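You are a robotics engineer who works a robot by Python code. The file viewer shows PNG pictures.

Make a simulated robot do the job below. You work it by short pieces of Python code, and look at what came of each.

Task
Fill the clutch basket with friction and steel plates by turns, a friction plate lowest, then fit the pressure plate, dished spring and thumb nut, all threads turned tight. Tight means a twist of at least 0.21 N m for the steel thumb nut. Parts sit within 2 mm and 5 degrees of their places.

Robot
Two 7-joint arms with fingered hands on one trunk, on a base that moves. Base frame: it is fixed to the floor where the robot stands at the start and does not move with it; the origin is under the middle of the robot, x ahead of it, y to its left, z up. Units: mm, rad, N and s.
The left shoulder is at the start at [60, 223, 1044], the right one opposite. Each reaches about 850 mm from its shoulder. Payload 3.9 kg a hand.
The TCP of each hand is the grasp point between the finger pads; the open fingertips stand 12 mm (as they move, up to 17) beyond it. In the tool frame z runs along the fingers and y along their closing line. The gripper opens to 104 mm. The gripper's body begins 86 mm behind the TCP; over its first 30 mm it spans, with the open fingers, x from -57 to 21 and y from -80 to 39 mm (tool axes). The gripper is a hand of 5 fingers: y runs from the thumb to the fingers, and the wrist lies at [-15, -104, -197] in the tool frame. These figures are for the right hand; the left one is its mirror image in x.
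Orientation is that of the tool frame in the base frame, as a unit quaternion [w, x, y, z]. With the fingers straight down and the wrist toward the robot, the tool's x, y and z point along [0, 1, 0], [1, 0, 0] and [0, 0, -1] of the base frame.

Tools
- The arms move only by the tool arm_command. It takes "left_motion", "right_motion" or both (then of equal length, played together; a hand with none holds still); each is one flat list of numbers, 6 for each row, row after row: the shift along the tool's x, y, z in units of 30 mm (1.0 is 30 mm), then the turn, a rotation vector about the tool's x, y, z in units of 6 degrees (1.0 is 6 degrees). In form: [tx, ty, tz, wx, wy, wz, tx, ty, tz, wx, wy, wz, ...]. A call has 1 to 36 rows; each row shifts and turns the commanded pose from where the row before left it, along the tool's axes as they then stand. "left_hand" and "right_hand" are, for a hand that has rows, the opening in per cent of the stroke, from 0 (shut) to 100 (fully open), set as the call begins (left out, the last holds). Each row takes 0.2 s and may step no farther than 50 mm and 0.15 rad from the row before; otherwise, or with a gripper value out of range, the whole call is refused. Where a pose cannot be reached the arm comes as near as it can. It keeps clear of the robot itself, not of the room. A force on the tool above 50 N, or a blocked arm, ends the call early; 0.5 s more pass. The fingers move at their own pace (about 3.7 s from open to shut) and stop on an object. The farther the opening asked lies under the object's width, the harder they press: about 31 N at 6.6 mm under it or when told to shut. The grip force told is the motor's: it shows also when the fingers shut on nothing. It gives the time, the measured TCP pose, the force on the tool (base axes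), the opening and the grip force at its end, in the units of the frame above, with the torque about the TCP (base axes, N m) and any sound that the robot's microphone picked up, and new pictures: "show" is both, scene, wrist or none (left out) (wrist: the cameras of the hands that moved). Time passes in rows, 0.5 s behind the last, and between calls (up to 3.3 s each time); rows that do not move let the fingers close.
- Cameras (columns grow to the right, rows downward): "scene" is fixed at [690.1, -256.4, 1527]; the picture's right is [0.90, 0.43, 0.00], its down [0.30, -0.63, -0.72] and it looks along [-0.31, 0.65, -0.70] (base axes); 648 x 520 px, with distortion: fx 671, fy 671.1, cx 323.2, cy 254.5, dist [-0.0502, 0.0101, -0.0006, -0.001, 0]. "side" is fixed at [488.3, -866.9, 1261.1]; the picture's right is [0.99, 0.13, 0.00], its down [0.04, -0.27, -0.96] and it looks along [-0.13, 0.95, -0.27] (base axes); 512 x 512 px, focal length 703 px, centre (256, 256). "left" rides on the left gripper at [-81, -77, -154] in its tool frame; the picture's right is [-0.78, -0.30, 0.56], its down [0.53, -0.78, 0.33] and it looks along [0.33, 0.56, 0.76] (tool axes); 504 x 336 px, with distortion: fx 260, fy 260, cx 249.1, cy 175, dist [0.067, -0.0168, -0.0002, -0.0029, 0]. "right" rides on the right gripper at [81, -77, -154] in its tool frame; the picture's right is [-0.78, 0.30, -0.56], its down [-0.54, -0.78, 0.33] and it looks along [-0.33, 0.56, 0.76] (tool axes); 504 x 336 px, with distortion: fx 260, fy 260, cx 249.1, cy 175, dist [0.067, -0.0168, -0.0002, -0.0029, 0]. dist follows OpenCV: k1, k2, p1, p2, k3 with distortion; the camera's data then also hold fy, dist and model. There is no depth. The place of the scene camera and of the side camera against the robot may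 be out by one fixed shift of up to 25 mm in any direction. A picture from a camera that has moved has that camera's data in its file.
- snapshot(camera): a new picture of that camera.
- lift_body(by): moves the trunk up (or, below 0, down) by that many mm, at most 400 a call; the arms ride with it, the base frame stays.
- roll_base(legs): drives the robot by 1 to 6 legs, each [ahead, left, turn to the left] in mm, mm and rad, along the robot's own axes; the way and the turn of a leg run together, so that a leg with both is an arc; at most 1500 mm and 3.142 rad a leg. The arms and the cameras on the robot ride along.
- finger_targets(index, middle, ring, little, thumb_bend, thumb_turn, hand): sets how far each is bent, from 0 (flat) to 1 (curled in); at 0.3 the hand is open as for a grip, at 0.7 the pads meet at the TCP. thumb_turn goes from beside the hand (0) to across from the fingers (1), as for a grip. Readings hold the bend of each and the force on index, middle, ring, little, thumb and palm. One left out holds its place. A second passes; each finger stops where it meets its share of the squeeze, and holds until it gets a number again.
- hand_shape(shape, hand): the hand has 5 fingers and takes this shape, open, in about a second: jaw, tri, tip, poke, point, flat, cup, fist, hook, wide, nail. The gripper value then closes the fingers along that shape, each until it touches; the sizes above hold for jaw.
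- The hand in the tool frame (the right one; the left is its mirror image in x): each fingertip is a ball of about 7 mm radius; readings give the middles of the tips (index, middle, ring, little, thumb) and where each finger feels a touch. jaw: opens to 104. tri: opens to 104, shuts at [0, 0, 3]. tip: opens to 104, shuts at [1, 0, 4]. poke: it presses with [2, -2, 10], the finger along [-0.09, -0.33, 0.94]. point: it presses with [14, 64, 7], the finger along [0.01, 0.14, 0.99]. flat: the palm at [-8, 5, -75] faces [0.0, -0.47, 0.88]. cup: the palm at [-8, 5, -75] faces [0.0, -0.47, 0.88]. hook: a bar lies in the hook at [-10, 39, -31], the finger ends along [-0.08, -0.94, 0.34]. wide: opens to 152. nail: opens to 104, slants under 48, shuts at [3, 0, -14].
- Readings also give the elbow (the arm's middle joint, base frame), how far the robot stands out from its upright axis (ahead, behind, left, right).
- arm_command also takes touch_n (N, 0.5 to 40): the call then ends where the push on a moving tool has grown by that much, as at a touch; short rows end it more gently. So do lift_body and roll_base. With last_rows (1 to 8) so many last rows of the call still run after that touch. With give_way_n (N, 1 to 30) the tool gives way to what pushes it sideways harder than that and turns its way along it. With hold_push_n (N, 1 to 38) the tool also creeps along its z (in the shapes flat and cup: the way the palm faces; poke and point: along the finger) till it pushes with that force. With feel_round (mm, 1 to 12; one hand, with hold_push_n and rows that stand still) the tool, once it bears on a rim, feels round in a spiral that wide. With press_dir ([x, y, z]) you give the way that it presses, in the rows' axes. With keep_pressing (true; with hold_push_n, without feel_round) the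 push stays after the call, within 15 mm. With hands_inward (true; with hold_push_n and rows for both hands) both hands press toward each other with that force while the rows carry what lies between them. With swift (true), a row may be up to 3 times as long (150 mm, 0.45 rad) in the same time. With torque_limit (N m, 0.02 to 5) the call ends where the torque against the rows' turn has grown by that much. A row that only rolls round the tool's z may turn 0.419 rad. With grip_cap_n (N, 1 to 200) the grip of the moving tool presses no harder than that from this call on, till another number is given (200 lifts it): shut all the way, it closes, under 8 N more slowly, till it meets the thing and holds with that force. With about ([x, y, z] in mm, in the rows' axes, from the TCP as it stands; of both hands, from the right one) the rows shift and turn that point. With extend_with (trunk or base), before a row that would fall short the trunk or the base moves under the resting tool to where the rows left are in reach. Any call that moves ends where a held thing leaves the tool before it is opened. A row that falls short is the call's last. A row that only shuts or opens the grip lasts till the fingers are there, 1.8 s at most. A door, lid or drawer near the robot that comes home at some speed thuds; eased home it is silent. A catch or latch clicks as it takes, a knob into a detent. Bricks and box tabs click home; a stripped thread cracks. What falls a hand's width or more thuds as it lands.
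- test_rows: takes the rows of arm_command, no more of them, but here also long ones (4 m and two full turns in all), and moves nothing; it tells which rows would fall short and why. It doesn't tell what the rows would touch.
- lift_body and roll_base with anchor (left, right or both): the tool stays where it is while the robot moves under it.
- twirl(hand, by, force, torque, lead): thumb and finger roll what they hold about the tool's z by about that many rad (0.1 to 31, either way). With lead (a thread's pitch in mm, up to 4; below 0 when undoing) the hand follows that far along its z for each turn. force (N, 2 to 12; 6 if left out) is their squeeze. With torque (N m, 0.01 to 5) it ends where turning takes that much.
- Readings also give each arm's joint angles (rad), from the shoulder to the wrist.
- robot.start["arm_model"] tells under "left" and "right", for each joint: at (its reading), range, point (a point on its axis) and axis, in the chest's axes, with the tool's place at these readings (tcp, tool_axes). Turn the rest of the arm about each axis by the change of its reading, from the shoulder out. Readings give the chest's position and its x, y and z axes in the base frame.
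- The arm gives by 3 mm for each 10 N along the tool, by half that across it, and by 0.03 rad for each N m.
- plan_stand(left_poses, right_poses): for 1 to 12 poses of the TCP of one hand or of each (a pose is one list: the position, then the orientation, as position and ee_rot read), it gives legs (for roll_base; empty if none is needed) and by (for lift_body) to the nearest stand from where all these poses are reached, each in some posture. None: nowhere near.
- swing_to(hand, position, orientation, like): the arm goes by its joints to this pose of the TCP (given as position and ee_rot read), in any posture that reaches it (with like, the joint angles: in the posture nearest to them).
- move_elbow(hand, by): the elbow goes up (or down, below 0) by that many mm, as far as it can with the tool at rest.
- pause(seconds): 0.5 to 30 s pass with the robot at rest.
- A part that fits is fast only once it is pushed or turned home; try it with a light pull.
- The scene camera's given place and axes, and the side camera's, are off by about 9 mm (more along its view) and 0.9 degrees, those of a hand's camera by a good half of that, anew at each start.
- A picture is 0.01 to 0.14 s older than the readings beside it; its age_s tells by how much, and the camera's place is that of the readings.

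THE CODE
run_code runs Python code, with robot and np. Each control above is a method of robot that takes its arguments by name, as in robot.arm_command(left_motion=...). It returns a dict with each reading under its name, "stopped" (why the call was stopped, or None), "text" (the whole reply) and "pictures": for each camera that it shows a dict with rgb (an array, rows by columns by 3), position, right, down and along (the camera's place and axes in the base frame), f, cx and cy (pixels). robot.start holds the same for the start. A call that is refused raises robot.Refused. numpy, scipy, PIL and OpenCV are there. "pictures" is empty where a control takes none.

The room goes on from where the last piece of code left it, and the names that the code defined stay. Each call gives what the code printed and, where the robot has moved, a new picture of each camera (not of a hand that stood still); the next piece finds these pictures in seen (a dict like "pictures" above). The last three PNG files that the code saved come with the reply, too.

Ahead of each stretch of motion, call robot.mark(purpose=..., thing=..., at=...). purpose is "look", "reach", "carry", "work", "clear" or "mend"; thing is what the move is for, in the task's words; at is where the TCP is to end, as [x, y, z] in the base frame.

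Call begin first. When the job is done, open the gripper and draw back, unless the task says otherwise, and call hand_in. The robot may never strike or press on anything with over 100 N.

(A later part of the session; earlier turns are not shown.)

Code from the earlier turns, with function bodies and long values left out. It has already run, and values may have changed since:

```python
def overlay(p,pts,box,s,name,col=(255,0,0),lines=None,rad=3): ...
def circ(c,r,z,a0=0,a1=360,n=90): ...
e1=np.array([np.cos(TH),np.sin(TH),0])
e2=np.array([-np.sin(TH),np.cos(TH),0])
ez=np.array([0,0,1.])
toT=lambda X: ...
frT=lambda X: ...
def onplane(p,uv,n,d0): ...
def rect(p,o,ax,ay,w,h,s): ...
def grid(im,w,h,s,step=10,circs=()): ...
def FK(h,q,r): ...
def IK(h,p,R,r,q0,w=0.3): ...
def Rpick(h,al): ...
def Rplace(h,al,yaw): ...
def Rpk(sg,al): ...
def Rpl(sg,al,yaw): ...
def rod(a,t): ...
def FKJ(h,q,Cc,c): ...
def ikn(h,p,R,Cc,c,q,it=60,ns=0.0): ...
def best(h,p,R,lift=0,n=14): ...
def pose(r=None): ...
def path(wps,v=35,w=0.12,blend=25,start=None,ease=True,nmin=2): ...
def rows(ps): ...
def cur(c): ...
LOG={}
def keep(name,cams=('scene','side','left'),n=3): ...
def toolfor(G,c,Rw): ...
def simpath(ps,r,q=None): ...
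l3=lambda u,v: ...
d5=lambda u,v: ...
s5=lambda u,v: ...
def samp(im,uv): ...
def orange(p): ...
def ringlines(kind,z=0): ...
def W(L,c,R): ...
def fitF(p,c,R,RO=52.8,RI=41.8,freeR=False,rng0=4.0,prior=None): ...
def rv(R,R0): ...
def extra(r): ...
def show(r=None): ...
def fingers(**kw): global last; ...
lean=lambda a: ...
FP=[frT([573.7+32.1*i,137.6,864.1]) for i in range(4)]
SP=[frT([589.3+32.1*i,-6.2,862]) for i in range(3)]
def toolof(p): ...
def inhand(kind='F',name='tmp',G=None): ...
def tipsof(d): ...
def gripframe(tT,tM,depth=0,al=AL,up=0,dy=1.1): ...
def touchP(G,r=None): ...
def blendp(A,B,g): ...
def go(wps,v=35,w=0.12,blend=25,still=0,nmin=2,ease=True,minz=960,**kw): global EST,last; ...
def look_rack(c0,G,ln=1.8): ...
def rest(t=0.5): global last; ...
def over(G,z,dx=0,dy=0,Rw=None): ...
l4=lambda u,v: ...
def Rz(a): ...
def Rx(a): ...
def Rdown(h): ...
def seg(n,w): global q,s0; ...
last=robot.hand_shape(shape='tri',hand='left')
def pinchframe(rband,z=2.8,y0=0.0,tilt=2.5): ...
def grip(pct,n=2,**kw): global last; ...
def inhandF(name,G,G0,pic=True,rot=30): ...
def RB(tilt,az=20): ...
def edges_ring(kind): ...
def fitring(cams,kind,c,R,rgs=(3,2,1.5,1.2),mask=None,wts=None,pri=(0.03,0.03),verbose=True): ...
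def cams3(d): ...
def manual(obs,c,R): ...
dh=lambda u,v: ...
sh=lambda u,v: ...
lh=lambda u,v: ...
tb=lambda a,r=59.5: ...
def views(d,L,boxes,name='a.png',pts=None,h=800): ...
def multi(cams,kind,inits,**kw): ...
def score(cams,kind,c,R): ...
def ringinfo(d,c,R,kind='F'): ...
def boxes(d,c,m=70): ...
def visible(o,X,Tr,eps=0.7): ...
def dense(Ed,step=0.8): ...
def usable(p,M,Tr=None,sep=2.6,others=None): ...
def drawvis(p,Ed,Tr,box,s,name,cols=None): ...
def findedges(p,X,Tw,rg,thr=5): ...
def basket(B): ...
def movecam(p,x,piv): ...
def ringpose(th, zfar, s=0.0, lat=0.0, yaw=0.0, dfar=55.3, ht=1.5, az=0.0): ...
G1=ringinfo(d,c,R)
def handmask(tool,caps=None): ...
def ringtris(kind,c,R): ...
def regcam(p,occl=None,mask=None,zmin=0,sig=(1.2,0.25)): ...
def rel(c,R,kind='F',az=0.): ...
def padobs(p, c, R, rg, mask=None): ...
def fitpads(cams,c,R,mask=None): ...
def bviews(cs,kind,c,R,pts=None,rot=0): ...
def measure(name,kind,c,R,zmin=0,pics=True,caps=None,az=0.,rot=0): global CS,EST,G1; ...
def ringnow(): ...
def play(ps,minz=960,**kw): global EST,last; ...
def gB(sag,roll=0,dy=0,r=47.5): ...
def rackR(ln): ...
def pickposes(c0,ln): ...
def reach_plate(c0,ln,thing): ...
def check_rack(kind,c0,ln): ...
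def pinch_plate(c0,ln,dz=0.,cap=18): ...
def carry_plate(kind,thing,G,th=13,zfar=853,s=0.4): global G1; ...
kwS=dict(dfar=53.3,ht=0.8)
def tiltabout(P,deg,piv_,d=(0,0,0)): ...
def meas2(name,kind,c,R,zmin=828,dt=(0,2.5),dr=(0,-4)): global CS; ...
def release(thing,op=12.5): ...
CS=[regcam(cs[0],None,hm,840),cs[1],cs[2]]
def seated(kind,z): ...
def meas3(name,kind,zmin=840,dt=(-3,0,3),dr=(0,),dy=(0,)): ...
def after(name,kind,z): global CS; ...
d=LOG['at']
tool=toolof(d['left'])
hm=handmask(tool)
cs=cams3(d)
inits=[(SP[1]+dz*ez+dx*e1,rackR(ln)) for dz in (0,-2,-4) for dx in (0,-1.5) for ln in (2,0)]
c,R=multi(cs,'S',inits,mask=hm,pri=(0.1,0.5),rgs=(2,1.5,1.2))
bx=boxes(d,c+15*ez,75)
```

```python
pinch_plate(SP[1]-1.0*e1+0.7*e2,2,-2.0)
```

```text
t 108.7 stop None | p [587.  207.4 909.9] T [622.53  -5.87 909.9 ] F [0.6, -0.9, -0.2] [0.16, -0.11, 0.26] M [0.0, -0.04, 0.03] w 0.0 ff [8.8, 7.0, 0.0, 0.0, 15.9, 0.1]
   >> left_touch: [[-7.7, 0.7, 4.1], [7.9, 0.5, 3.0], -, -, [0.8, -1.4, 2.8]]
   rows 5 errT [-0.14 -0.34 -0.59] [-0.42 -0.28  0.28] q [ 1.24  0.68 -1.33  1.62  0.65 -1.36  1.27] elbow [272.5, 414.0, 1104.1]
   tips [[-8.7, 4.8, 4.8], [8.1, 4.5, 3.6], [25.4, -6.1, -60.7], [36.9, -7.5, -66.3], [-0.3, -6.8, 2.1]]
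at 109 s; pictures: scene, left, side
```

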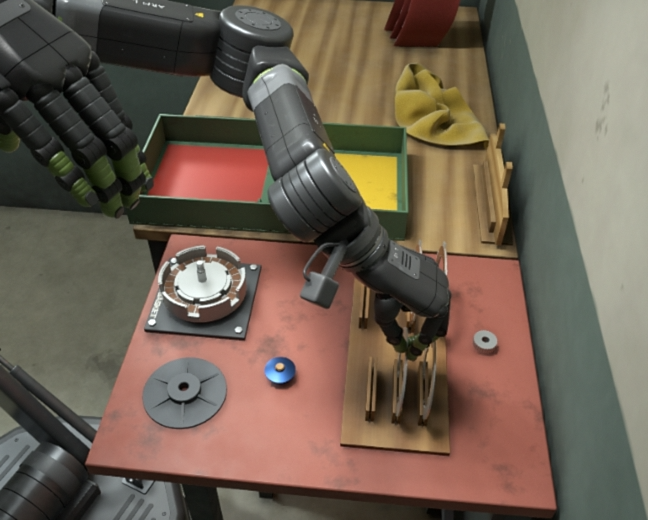

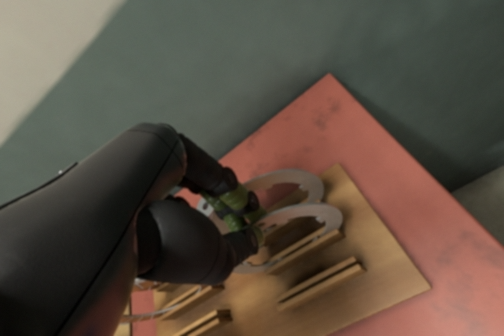

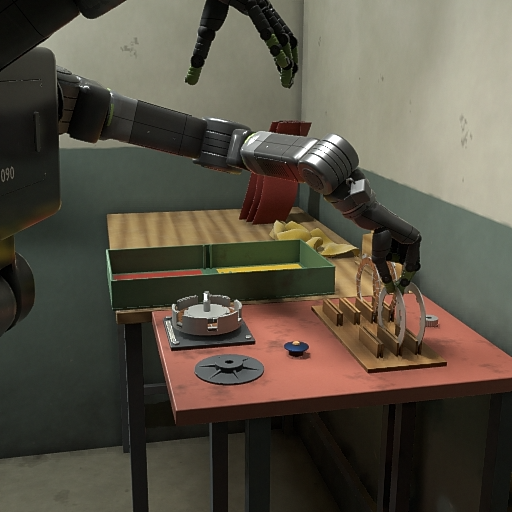

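```python
def gX(sag,roll,dy,r,dx=1.3):
    g=gB(sag,roll,dy,r); return g[0]+[dx,0,0],g[1]
carry_plate('S','steel plate',gX(-1.0,-1.0,0,46),th=15,zfar=852,s=1.0)
c,R=meas3('hovS2','S',dr=(-2,2)); print(G1)
```

```text
t 112.7 stop None | p [320.6 265.  878.4] T [391.9  139.37 878.4 ] F [0.0, -0.4, -0.4]  M [-0.05, -0.01, 0.0] w 0.0 ff [8.3, 9.2, 0.0, 0.0, 16.9, 0.1]
   >> left_touch: [[-10.3, -1.4, 4.1], [9.7, 0.8, 4.5], -, -, [0.5, -2.2, 3.4]]
   rows 17 errT [ 0.8   3.1  -0.92] [ 0.01 -0.17  0.17] q [ 1.02  0.92 -1.22  1.52  1.75 -1.82  0.93] elbow [201.3, 470.5, 1084.8]
  scores [1.37, 1.36, 1.36, 1.36, 0.8, 0.79]
  rel: yaw 1.59 tilt 14.10 roll -6.06 centre [ -2.21  -0.11 867.74] far [ -0.68  -1.45 855.55] near [ -3.64   1.16 879.19]
  regcam n 59 med 0.21 shiftT [ 0.01 -0.86 -2.29] [-0.19 -0.69  0.2 ]
  fitring [(93, 0.53), (138, 0.21), (143, 0.2)]
  rel: yaw 2.20 tilt 14.23 roll -6.02 centre [ -2.03  -0.   867.47] far [ -0.46  -1.86 855.18] near [ -3.51   1.74 879.02]
(array([-0.17, -1.97, 49.98]), array([[ 0.04,  1.  ,  0.08],
       [ 0.03,  0.08, -1.  ],
       [-1.  ,  0.04, -0.03]]))
at 113 s; pictures: scene, left, side, a.png, b.png, c.png
```

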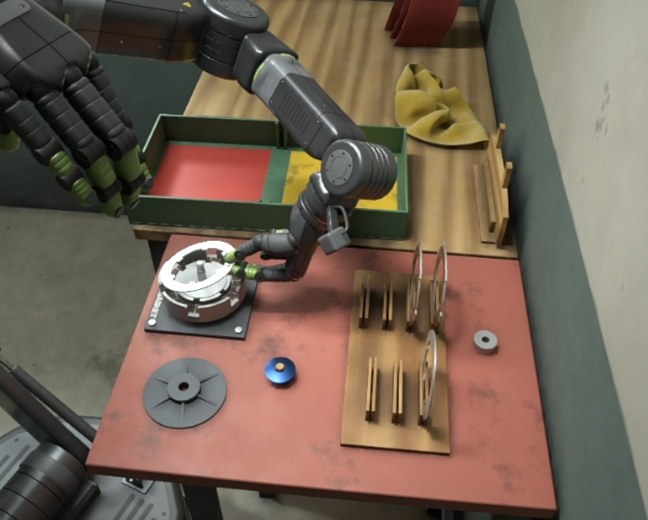

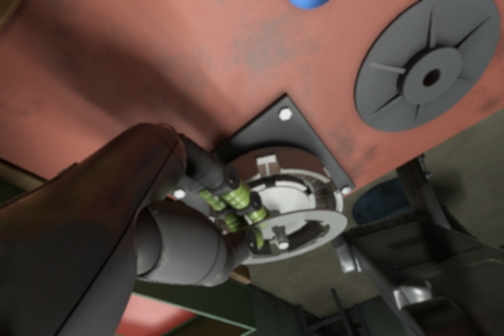

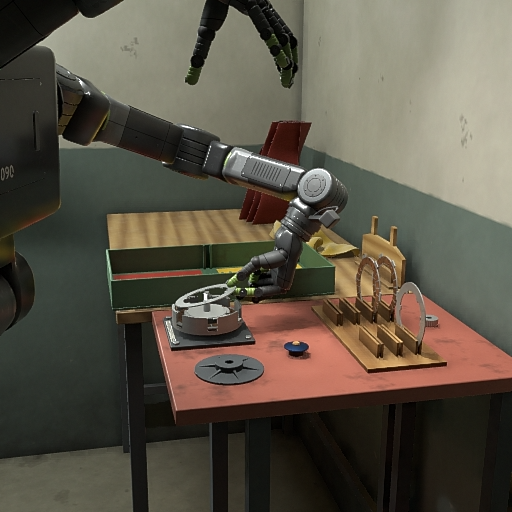

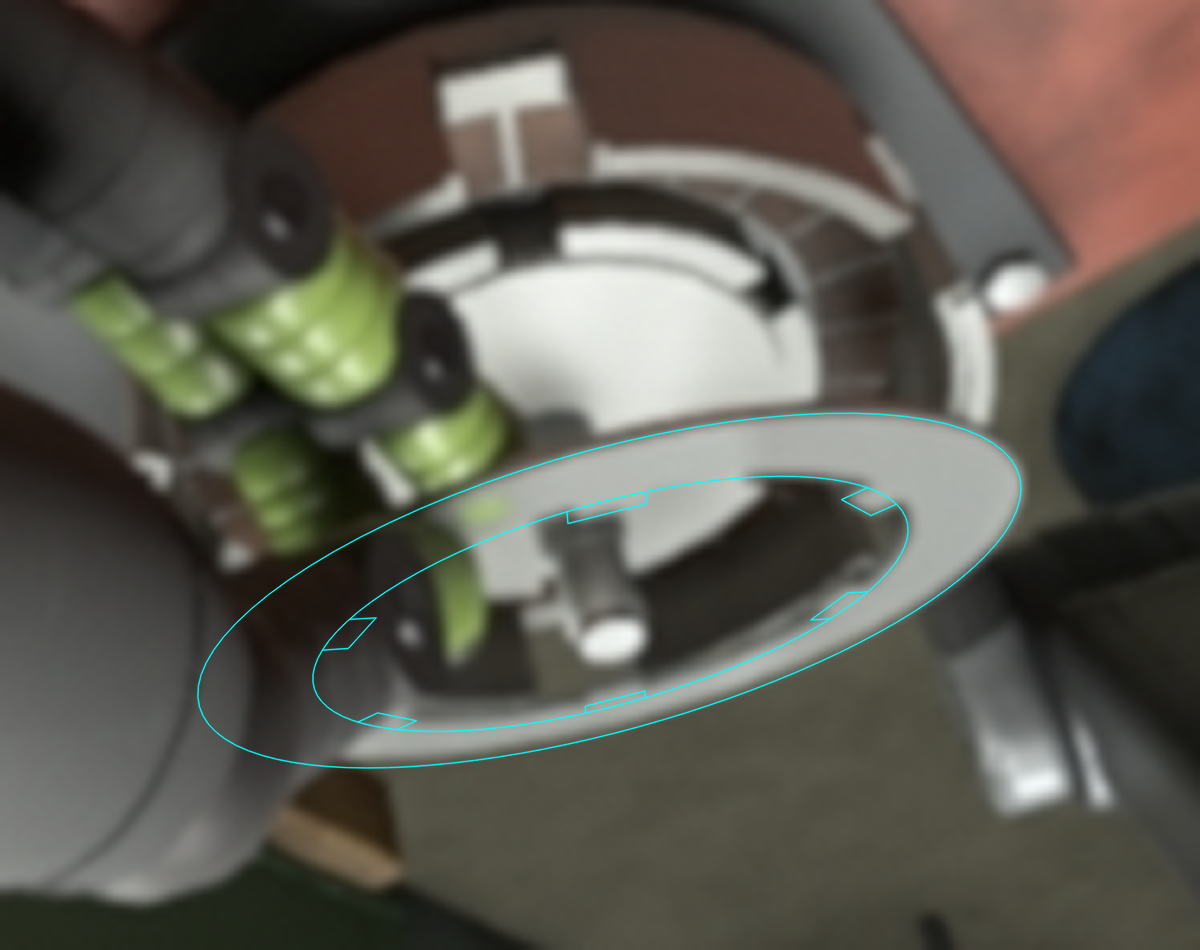

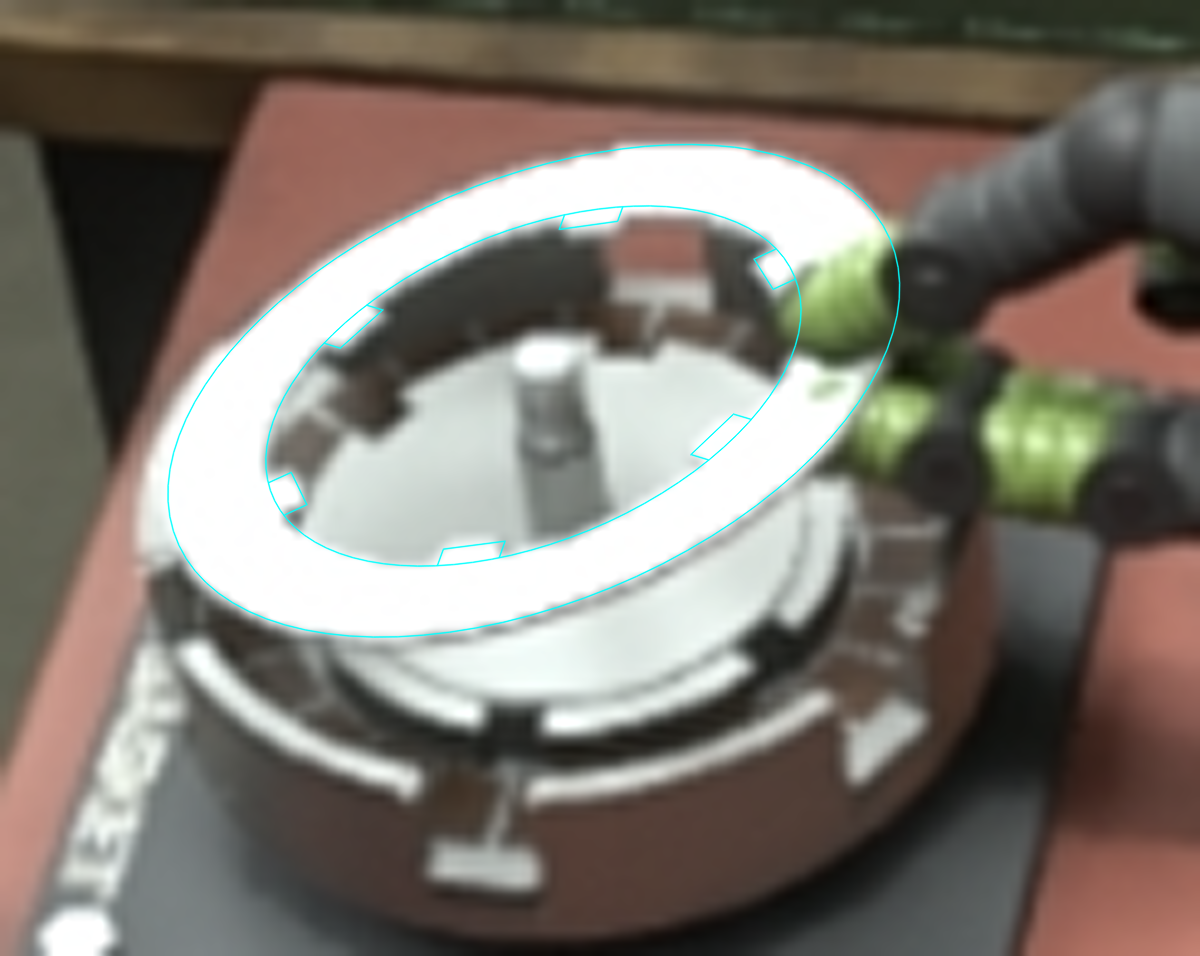

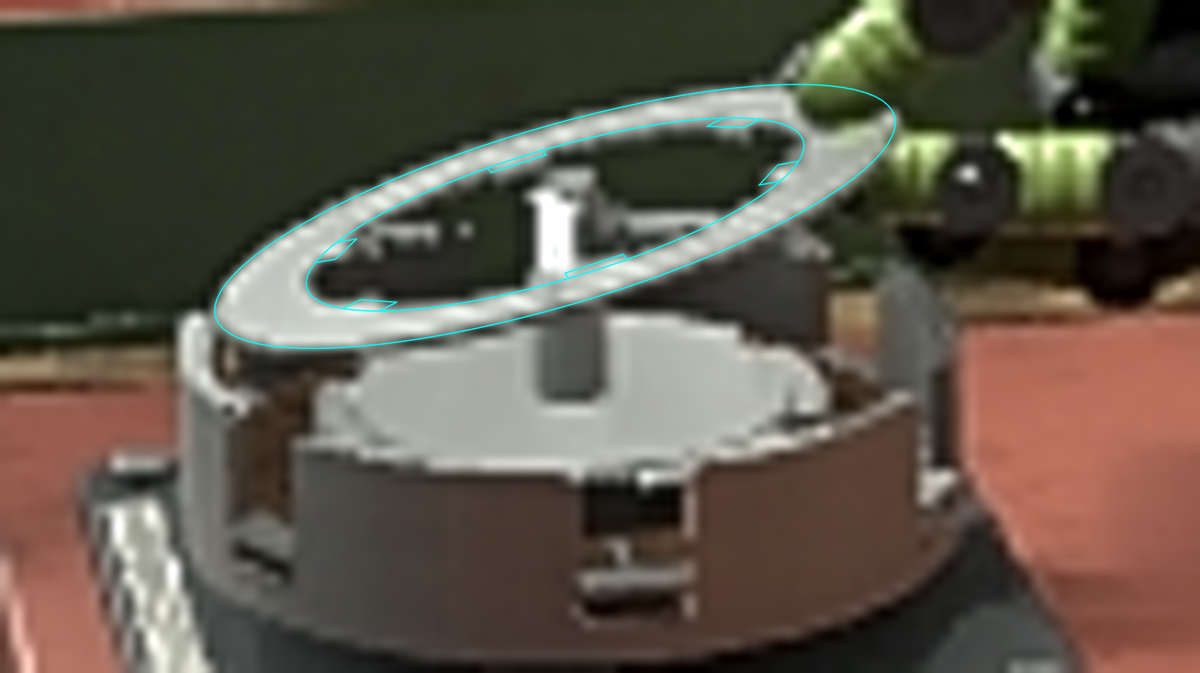

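```python
go([toolfor(G1,*ringpose(17,847,1.0,lat=0.3,yaw=0.1,**kwS)),toolfor(G1,*ringpose(23.3,831.3,1.6,lat=0.3,yaw=0.1,**kwS))],v=4,w=0.04,blend=2)
c,R=meas3('dipS2','S',zmin=833,dt=(-4,0),dr=(-2,2))
```

```text
t 114.7 stop None | p [317.2 259.4 872.7] T [386.79 135.27 872.7 ] F [0.0, -0.1, -1.8]  M [0.02, -0.03, -0.01] w 0.0 ff [8.5, 8.3, 0.0, 0.0, 16.4, 0.0]
   >> left_touch: [[-8.4, -0.5, 4.0], [10.7, 1.3, 2.3], -, -, [1.3, -2.2, 3.3]]
   rows 8 errT [-1.1  -1.12  0.33] [ 0.24  0.02 -0.1 ] q [ 1.07  0.94 -1.28  1.67  1.63 -1.77  1.08] elbow [199.5, 477.5, 1092.5] pred [ 197.  477. 1091.]
  scores [1.27, 1.26, 1.26, 0.7]
  rel: yaw -0.68 tilt 23.08 roll 2.68 centre [ -3.32  -0.19 852.97] far [  0.69   0.36 833.38] near [ -7.08  -0.7  871.4 ]
  regcam n 84 med 0.29 shiftT [ 1.15 -1.04 -1.07] [0.12 0.06 0.16]
  fitring [(88, 0.2), (153, 0.29), (162, 0.21)]
  rel: yaw -0.61 tilt 22.98 roll 2.85 centre [ -3.34   0.16 852.69] far [  0.63   0.65 833.16] near [ -7.08  -0.3  871.04]
at 115 s; pictures: scene, left, side, a.png, b.png, c.png
```

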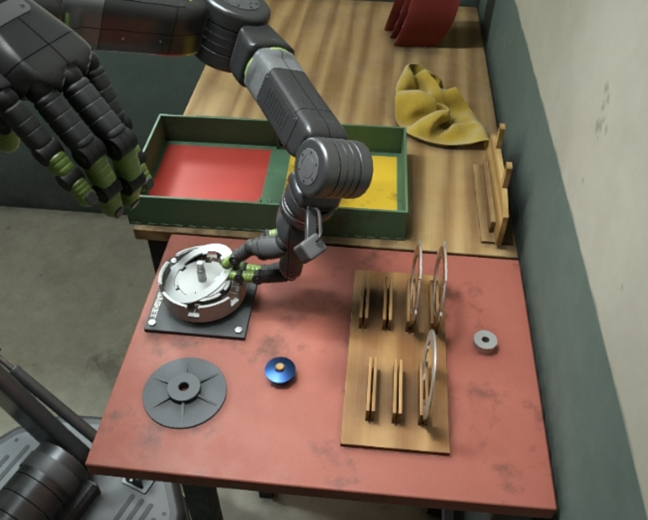

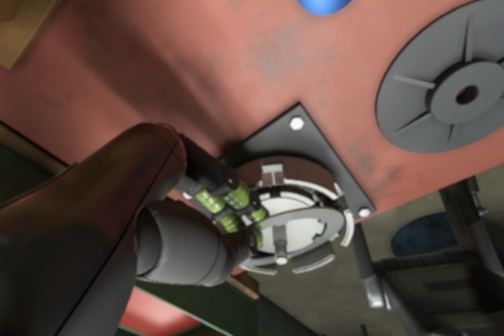

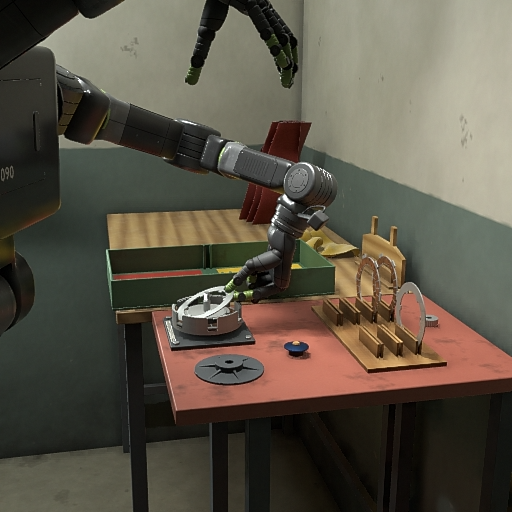

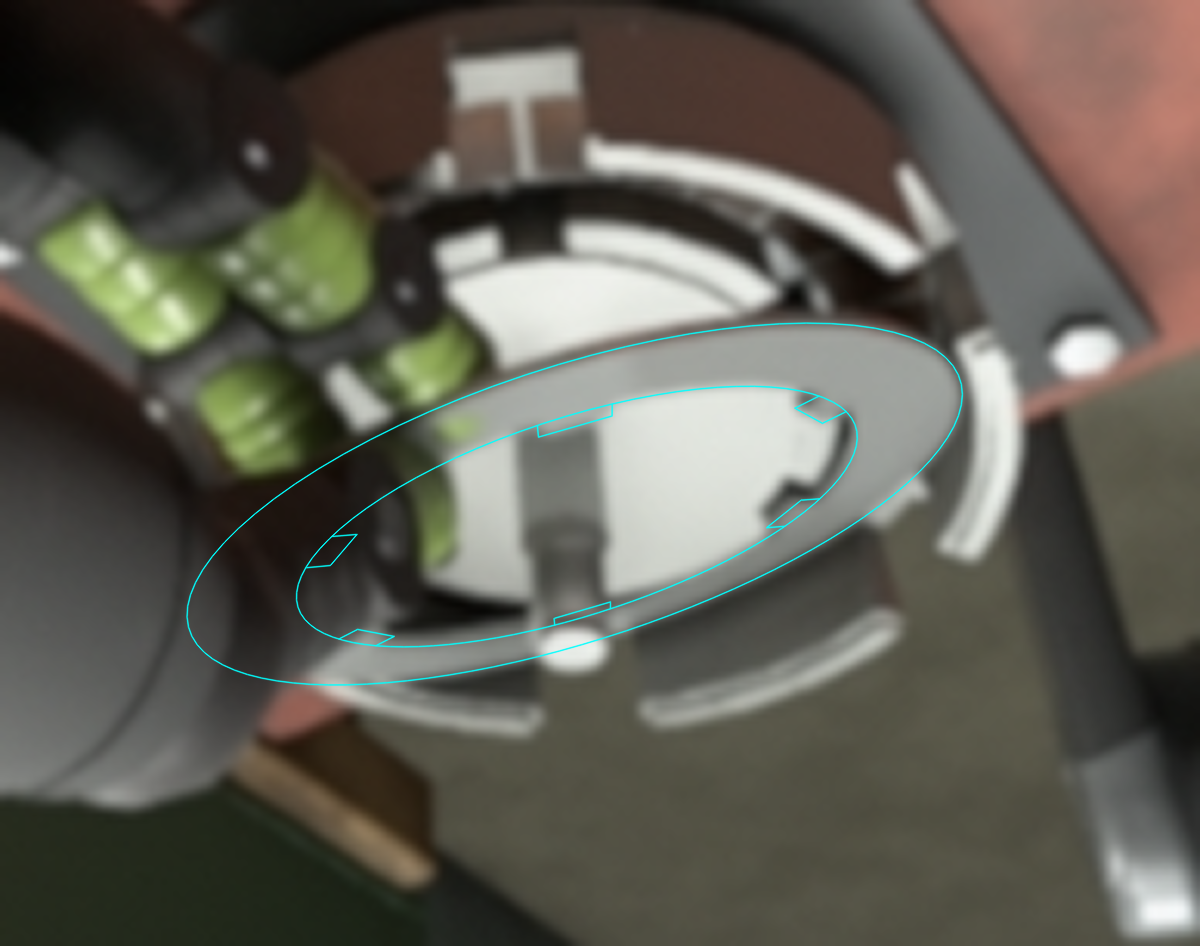

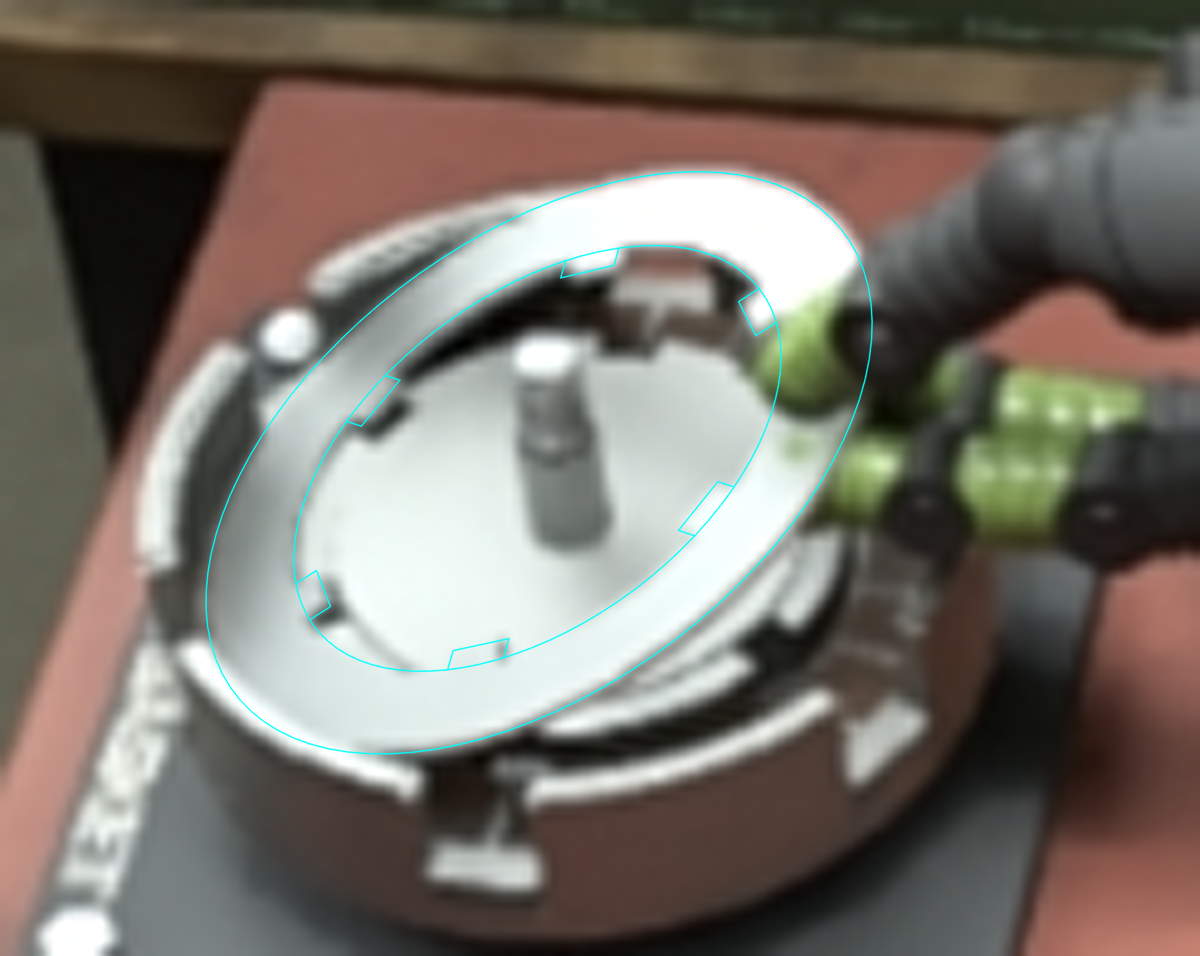

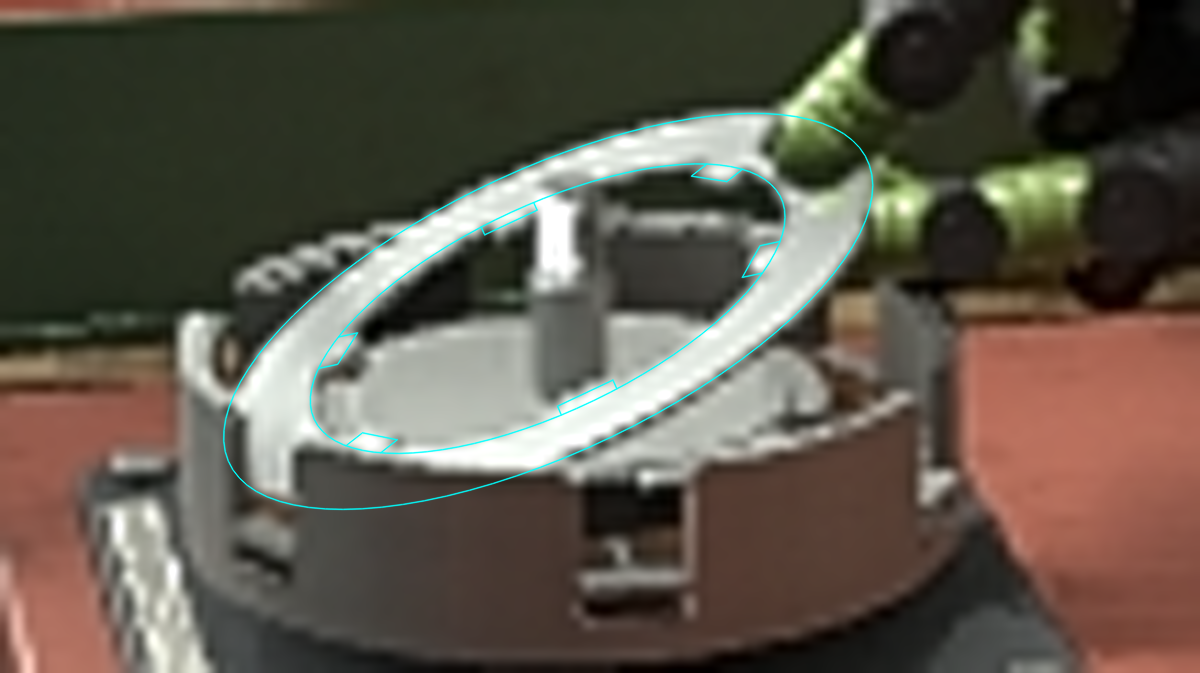

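```python
release('steel plate')
hm=after('S2rel','S',832.6)
```

```text
t 117.2 stop None | p [343.1 268.8 876.9] T [414.34 135.24 876.9 ] F [-0.1, -0.6, 0.1]  M [-0.02, 0.0, -0.01] w 13.1 ff [0.0, 0.0, 0.0, 0.1, 0.1, 0.0]
   rows 11 errT [-0.07 -0.06 -0.21] [ 0.03  0.04 -0.07] q [ 1.1   0.9  -1.27  1.55  1.63 -1.81  1.02] elbow [215.7, 465.1, 1096.3]
  regcam n 64 med 0.2 shiftT [-0.67 -0.08 -1.84] [-0.01 -0.35  0.03]
at 117 s; pictures: scene, left, side, a.png, b.png, c.png
```

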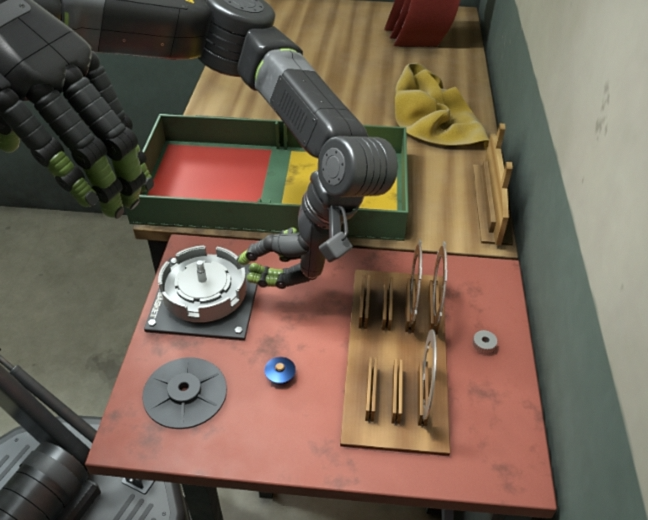

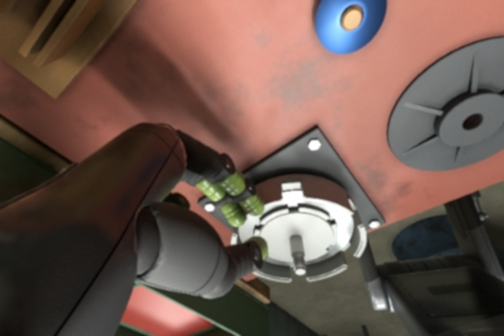

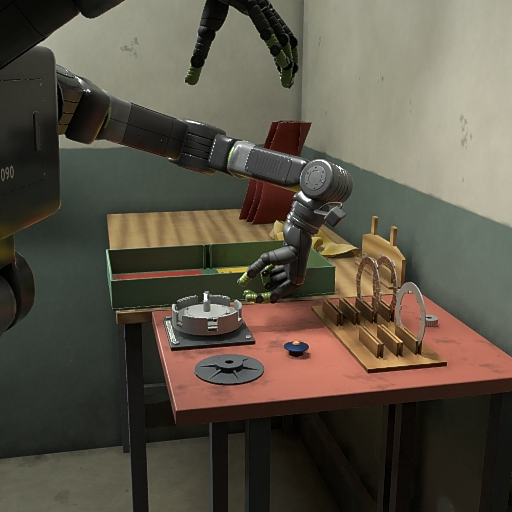

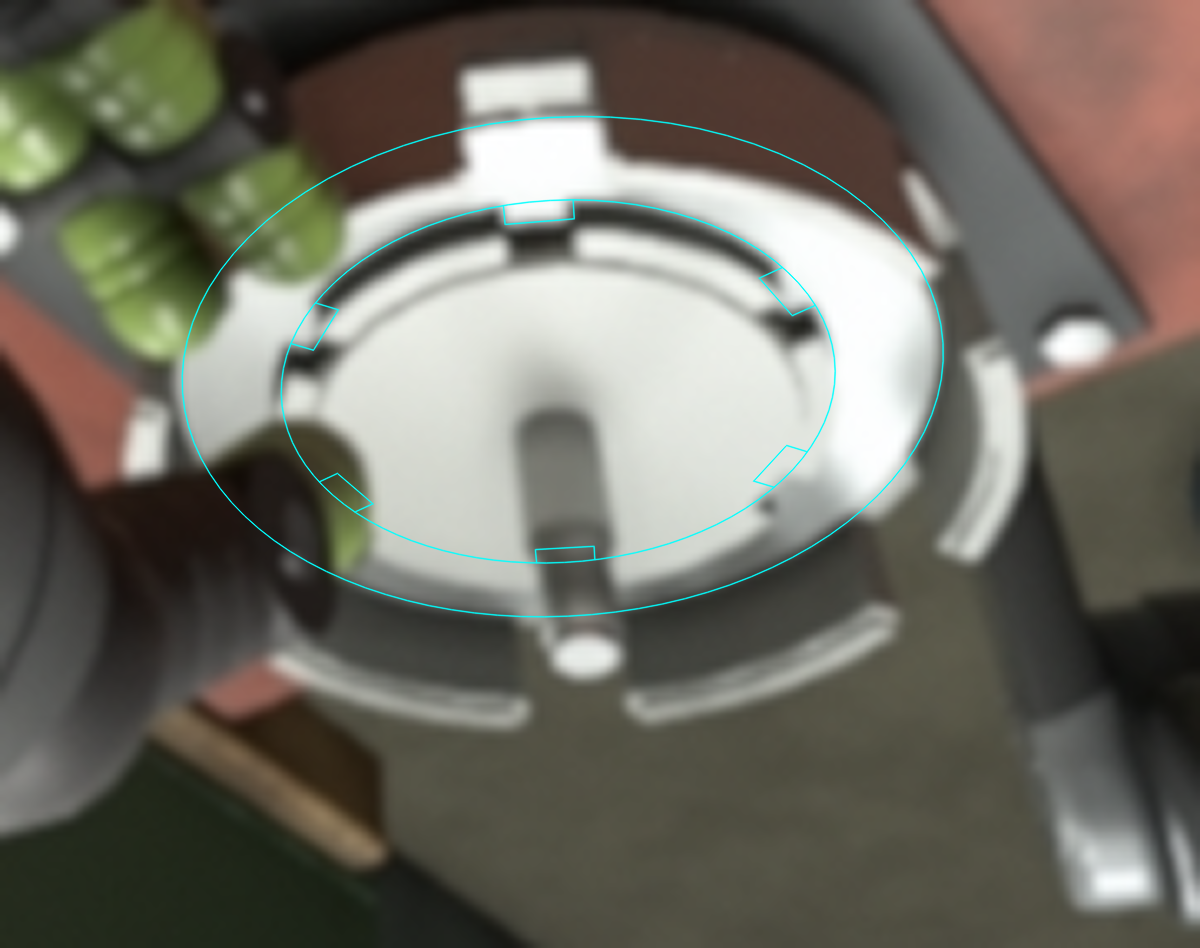

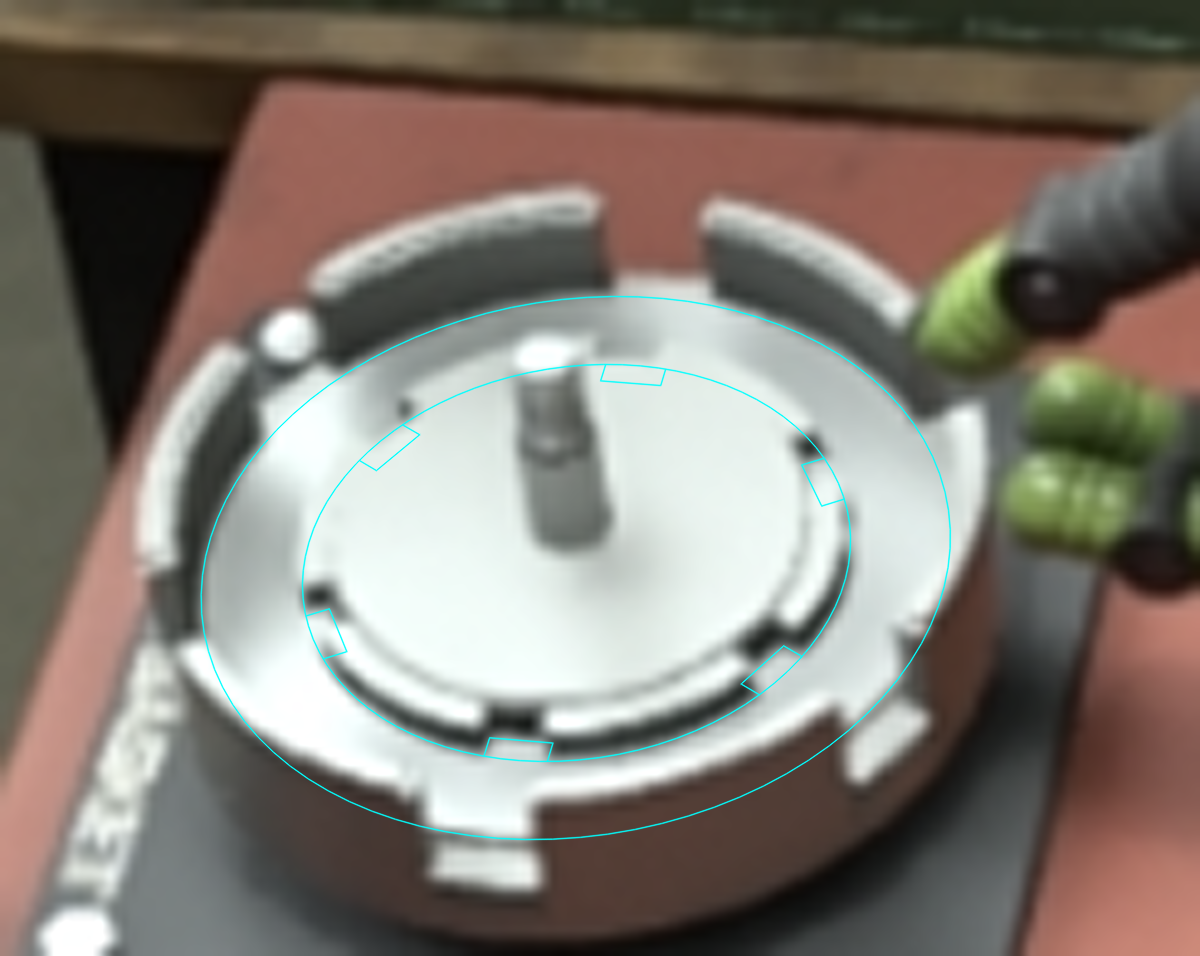

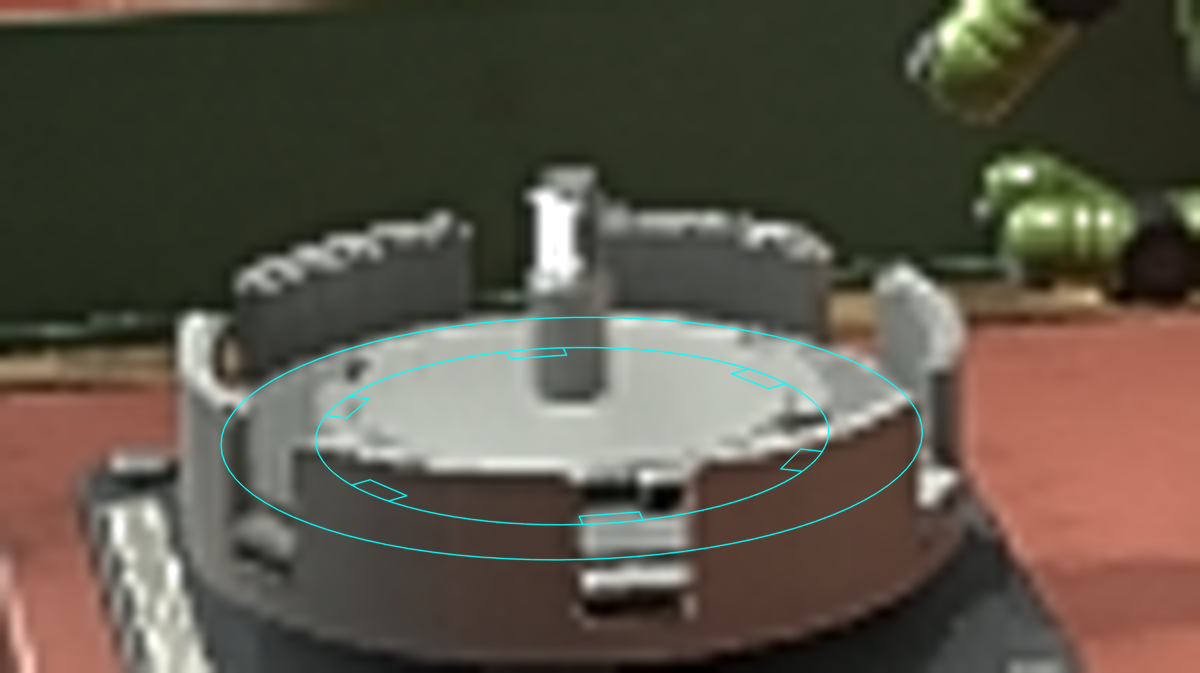

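```python
reach_plate(FP[2],1.7,'friction plate')
d=check_rack('F',FP[2],1.7)
tool=toolof(d['left']); hm=handmask(tool); cs=cams3(d)
c,R=fitring(cs,'F',FP[2],rackR(1.7),mask=hm,pri=(0.3,1),rgs=(1.5,1.2)); b_=tool[1].T@(c+47.5*R[:,0]-tool[0]); print(toT(c),b_)
if np.abs(b_-[0,1,2.3]).max()<2.2 and np.linalg.norm(last['left_force'] if 'left_force' in last else 0)<3:
    pinch_plate(FP[2]-0.7*e1,1.7,0.0)
```

```text
t 120.1 stop None | p [551.9 347.2 915.6] T [637.37 137.5  915.6 ] F [-0.4, 0.1, 0.8]  M [-0.02, -0.02, 0.0] w 13.1 ff [0.1, 0.0, 0.0, 0.0, 0.1, 0.1]
   rows 13 errT [-0.05 -0.07  1.  ] [-0.28 -0.04  0.1 ] q [ 1.09  1.08 -1.25  1.83  0.53 -1.12  1.23] elbow [170.4, 501.9, 1117.2] pred [ 173.  502. 1118.]
  fitring [(160, 0.41)]
  hand cam: ring T [636.62 138.94 865.44] [-0.31 -0.51 -0.24] band in tool [ 0.71 -0.36  2.81]
  wanted [0.14 1.29 3.32]
  fitring [(160, 0.43), (106, 0.43), (92, 0.63)]
[637.94 139.46 862.66] [1.13 0.66 5.85]
at 120 s; pictures: scene, left, side, a.png
```

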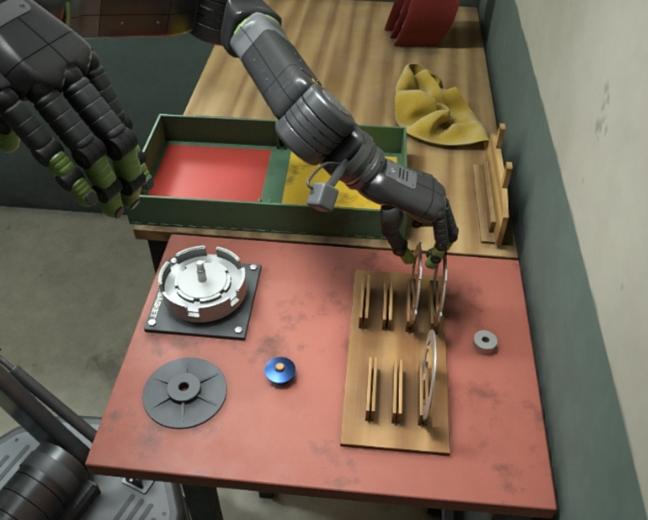

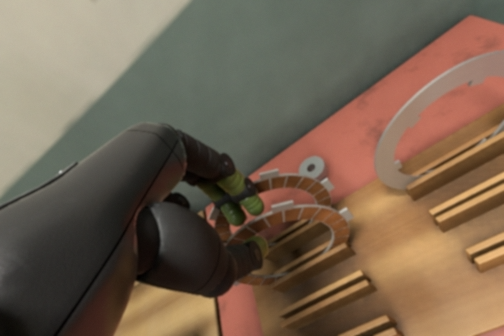

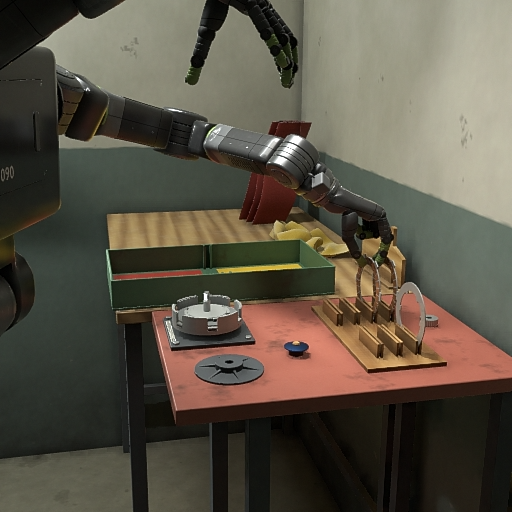

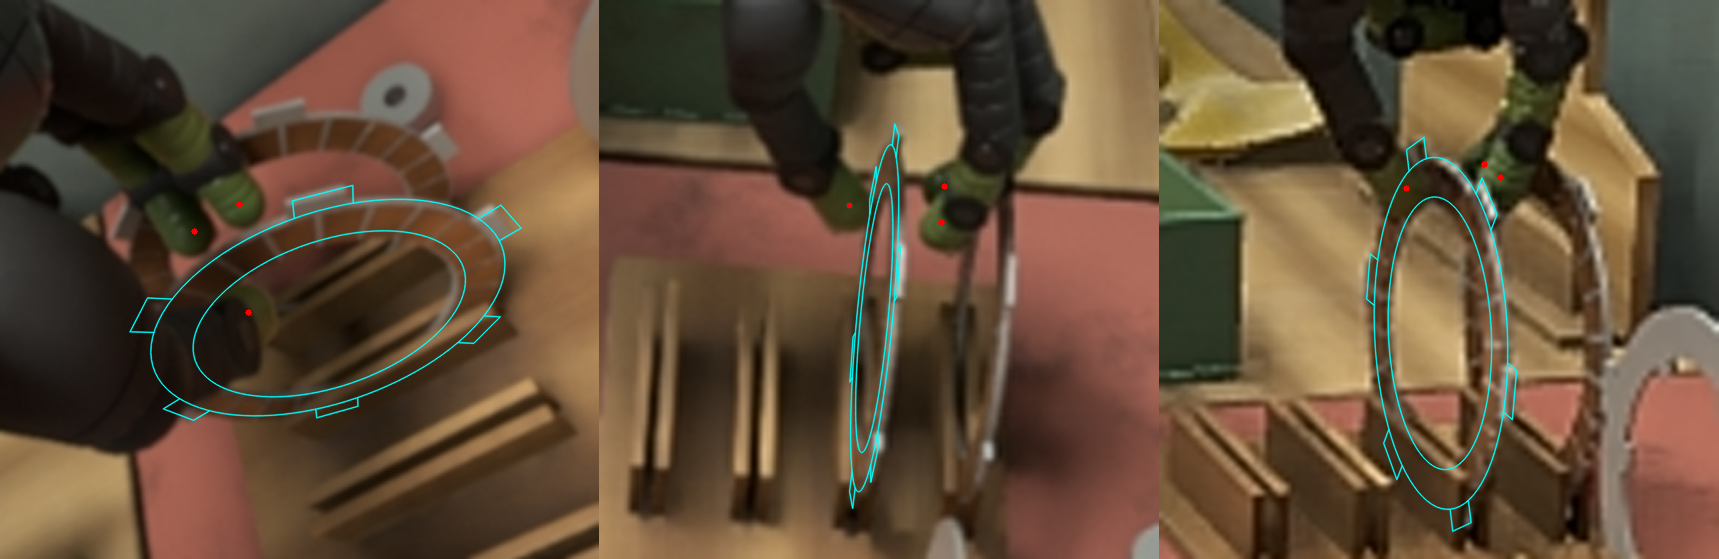

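```python
LOG['atF3']=LOG['at']
pinch_plate(FP[2]-1.1*e1+0.4*e2,1.7,-0.8)
print([k for k in last if k.startswith('left')])
def gripok():
    k=[k for k in last if k.startswith('left') and 'finger' in k and 'force' in k][0]; f=last[k]
    return min(f[0],f[1])>4 and f[4]>13
if gripok():
    carry_plate('F','friction plate',gX(-2.0,1.0,-0.3,46.5),th=14,zfar=853,s=1.0)
    c,R=meas3('hovF3','F',dr=(-2.5,2.5)); print(G1)
```

```text
t 121.6 stop None | p [553.5 348.8 913.2] T [639.42 138.46 913.2 ] F [0.6, -0.3, 0.6] [0.14, -0.2, -0.26] M [-0.02, -0.01, 0.03] w 0.1 ff [9.5, 6.2, 0.1, 0.1, 15.9, 0.1]
   >> left_touch: [[-9.6, -0.3, 4.3], [10.0, -1.1, 2.7], -, -, [-0.1, -3.0, 1.4]]
   rows 5 errT [ 0.6   0.49 -0.6 ] [-0.1  -0.05  0.13] q [ 1.15  1.03 -1.24  1.72  0.75 -1.18  1.08] elbow [187.1, 492.4, 1120.9]
   tips [[-8.7, 4.7, 3.9], [10.8, 3.8, 3.1], [24.5, -6.7, -60.4], [36.6, -7.4, -67.2], [0.1, -7.7, 2.1]]
['left_position', 'left_ee_rot', 'left_wrist_force', 'left_mean force', 'left_ft_torque', 'left_gripper_width', 'left_finger_force', 'left_shape', 'left_bend', 'left_finger forces', 'left_fingertips', 'left_touch', 'left_joint angles', 'left_elbow', "left joints allow a turn about the tool's z of"]
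Traceback (most recent call last):
  File "code88", line 7, in <module>
    if gripok():
       ~~~~~~^^
  File "code88", line 6, in gripok
    return min(f[0],f[1])>4 and f[4]>13
               ~^^^
TypeError: 'float' object is not subscriptable
at 122 s; pictures: scene, left, side
```

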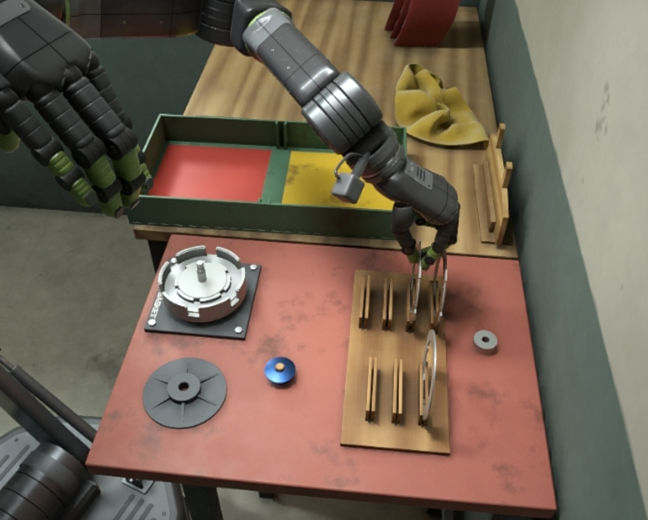

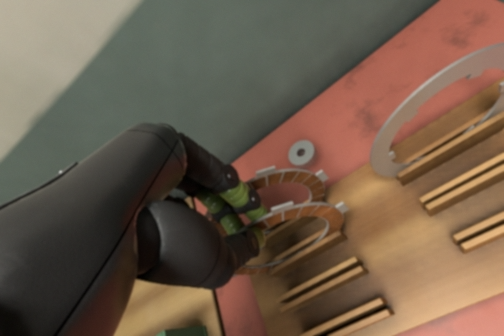

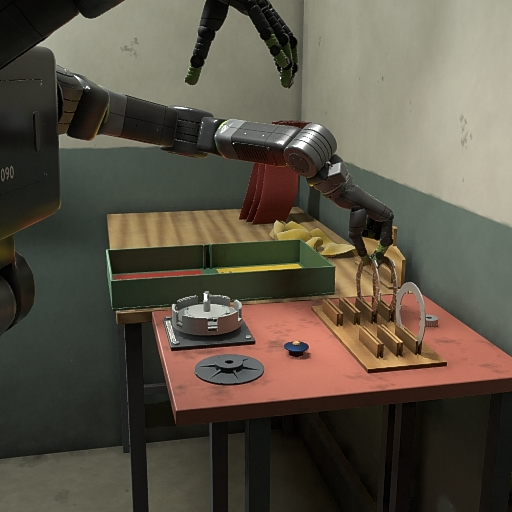

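```python
def gripok():
    f=last['left_finger forces']; return min(f[0],f[1])>4 and f[4]>13
keep('F3pinch')
carry_plate('F','friction plate',gX(-2.0,0.5,-0.3,46.5),th=14,zfar=853,s=1.0)
c,R=meas3('hovF3','F',dr=(-2.5,2.5)); print(G1)
```

```text
t 125.6 stop None | p [319.9 263.1 879.3] T [390.59 137.82 879.3 ] F [-0.9, -0.2, -0.4]  M [0.04, -0.06, 0.0] w 0.1 ff [8.4, 7.8, 0.0, 0.0, 15.9, 0.1]
   >> left_touch: [[-8.7, 0.5, 3.7], [8.4, 1.1, 3.3], -, -, [-0.3, -3.5, 3.4]]
   rows 17 errT [-1.31  1.56 -0.31] [-0.21  0.02  0.01] q [ 1.05  0.92 -1.27  1.52  1.76 -1.81  0.95] elbow [203.8, 472.7, 1090.5]
  scores [1.1, 1.1, 1.1, 0.95, 0.94, 0.84]
  rel: yaw 0.56 tilt 12.92 roll -2.71 centre [ -1.93  -1.73 869.32] far [ -0.66  -2.21 858.14] near [ -3.12  -1.28 879.83]
  regcam n 53 med 0.19 shiftT [ 0.43 -1.02 -0.65] [ 0.23 -0.04  0.06]
  fitpads [(70, 0.15), (73, 0.3), (32, 0.2)]
  fitring [(217, 0.2), (124, 0.23), (130, 0.2)]
  rel: yaw 0.54 tilt 13.15 roll -2.58 centre [ -1.77  -1.26 868.83] far [ -0.46  -1.72 857.46] near [ -3.01  -0.82 879.53]
(array([-0.68, -2.93, 49.5 ]), array([[ 0.01,  1.  ,  0.05],
       [ 0.05,  0.05, -1.  ],
       [-1.  ,  0.01, -0.05]]))
at 126 s; pictures: scene, left, side, a.png, b.png, c.png
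```

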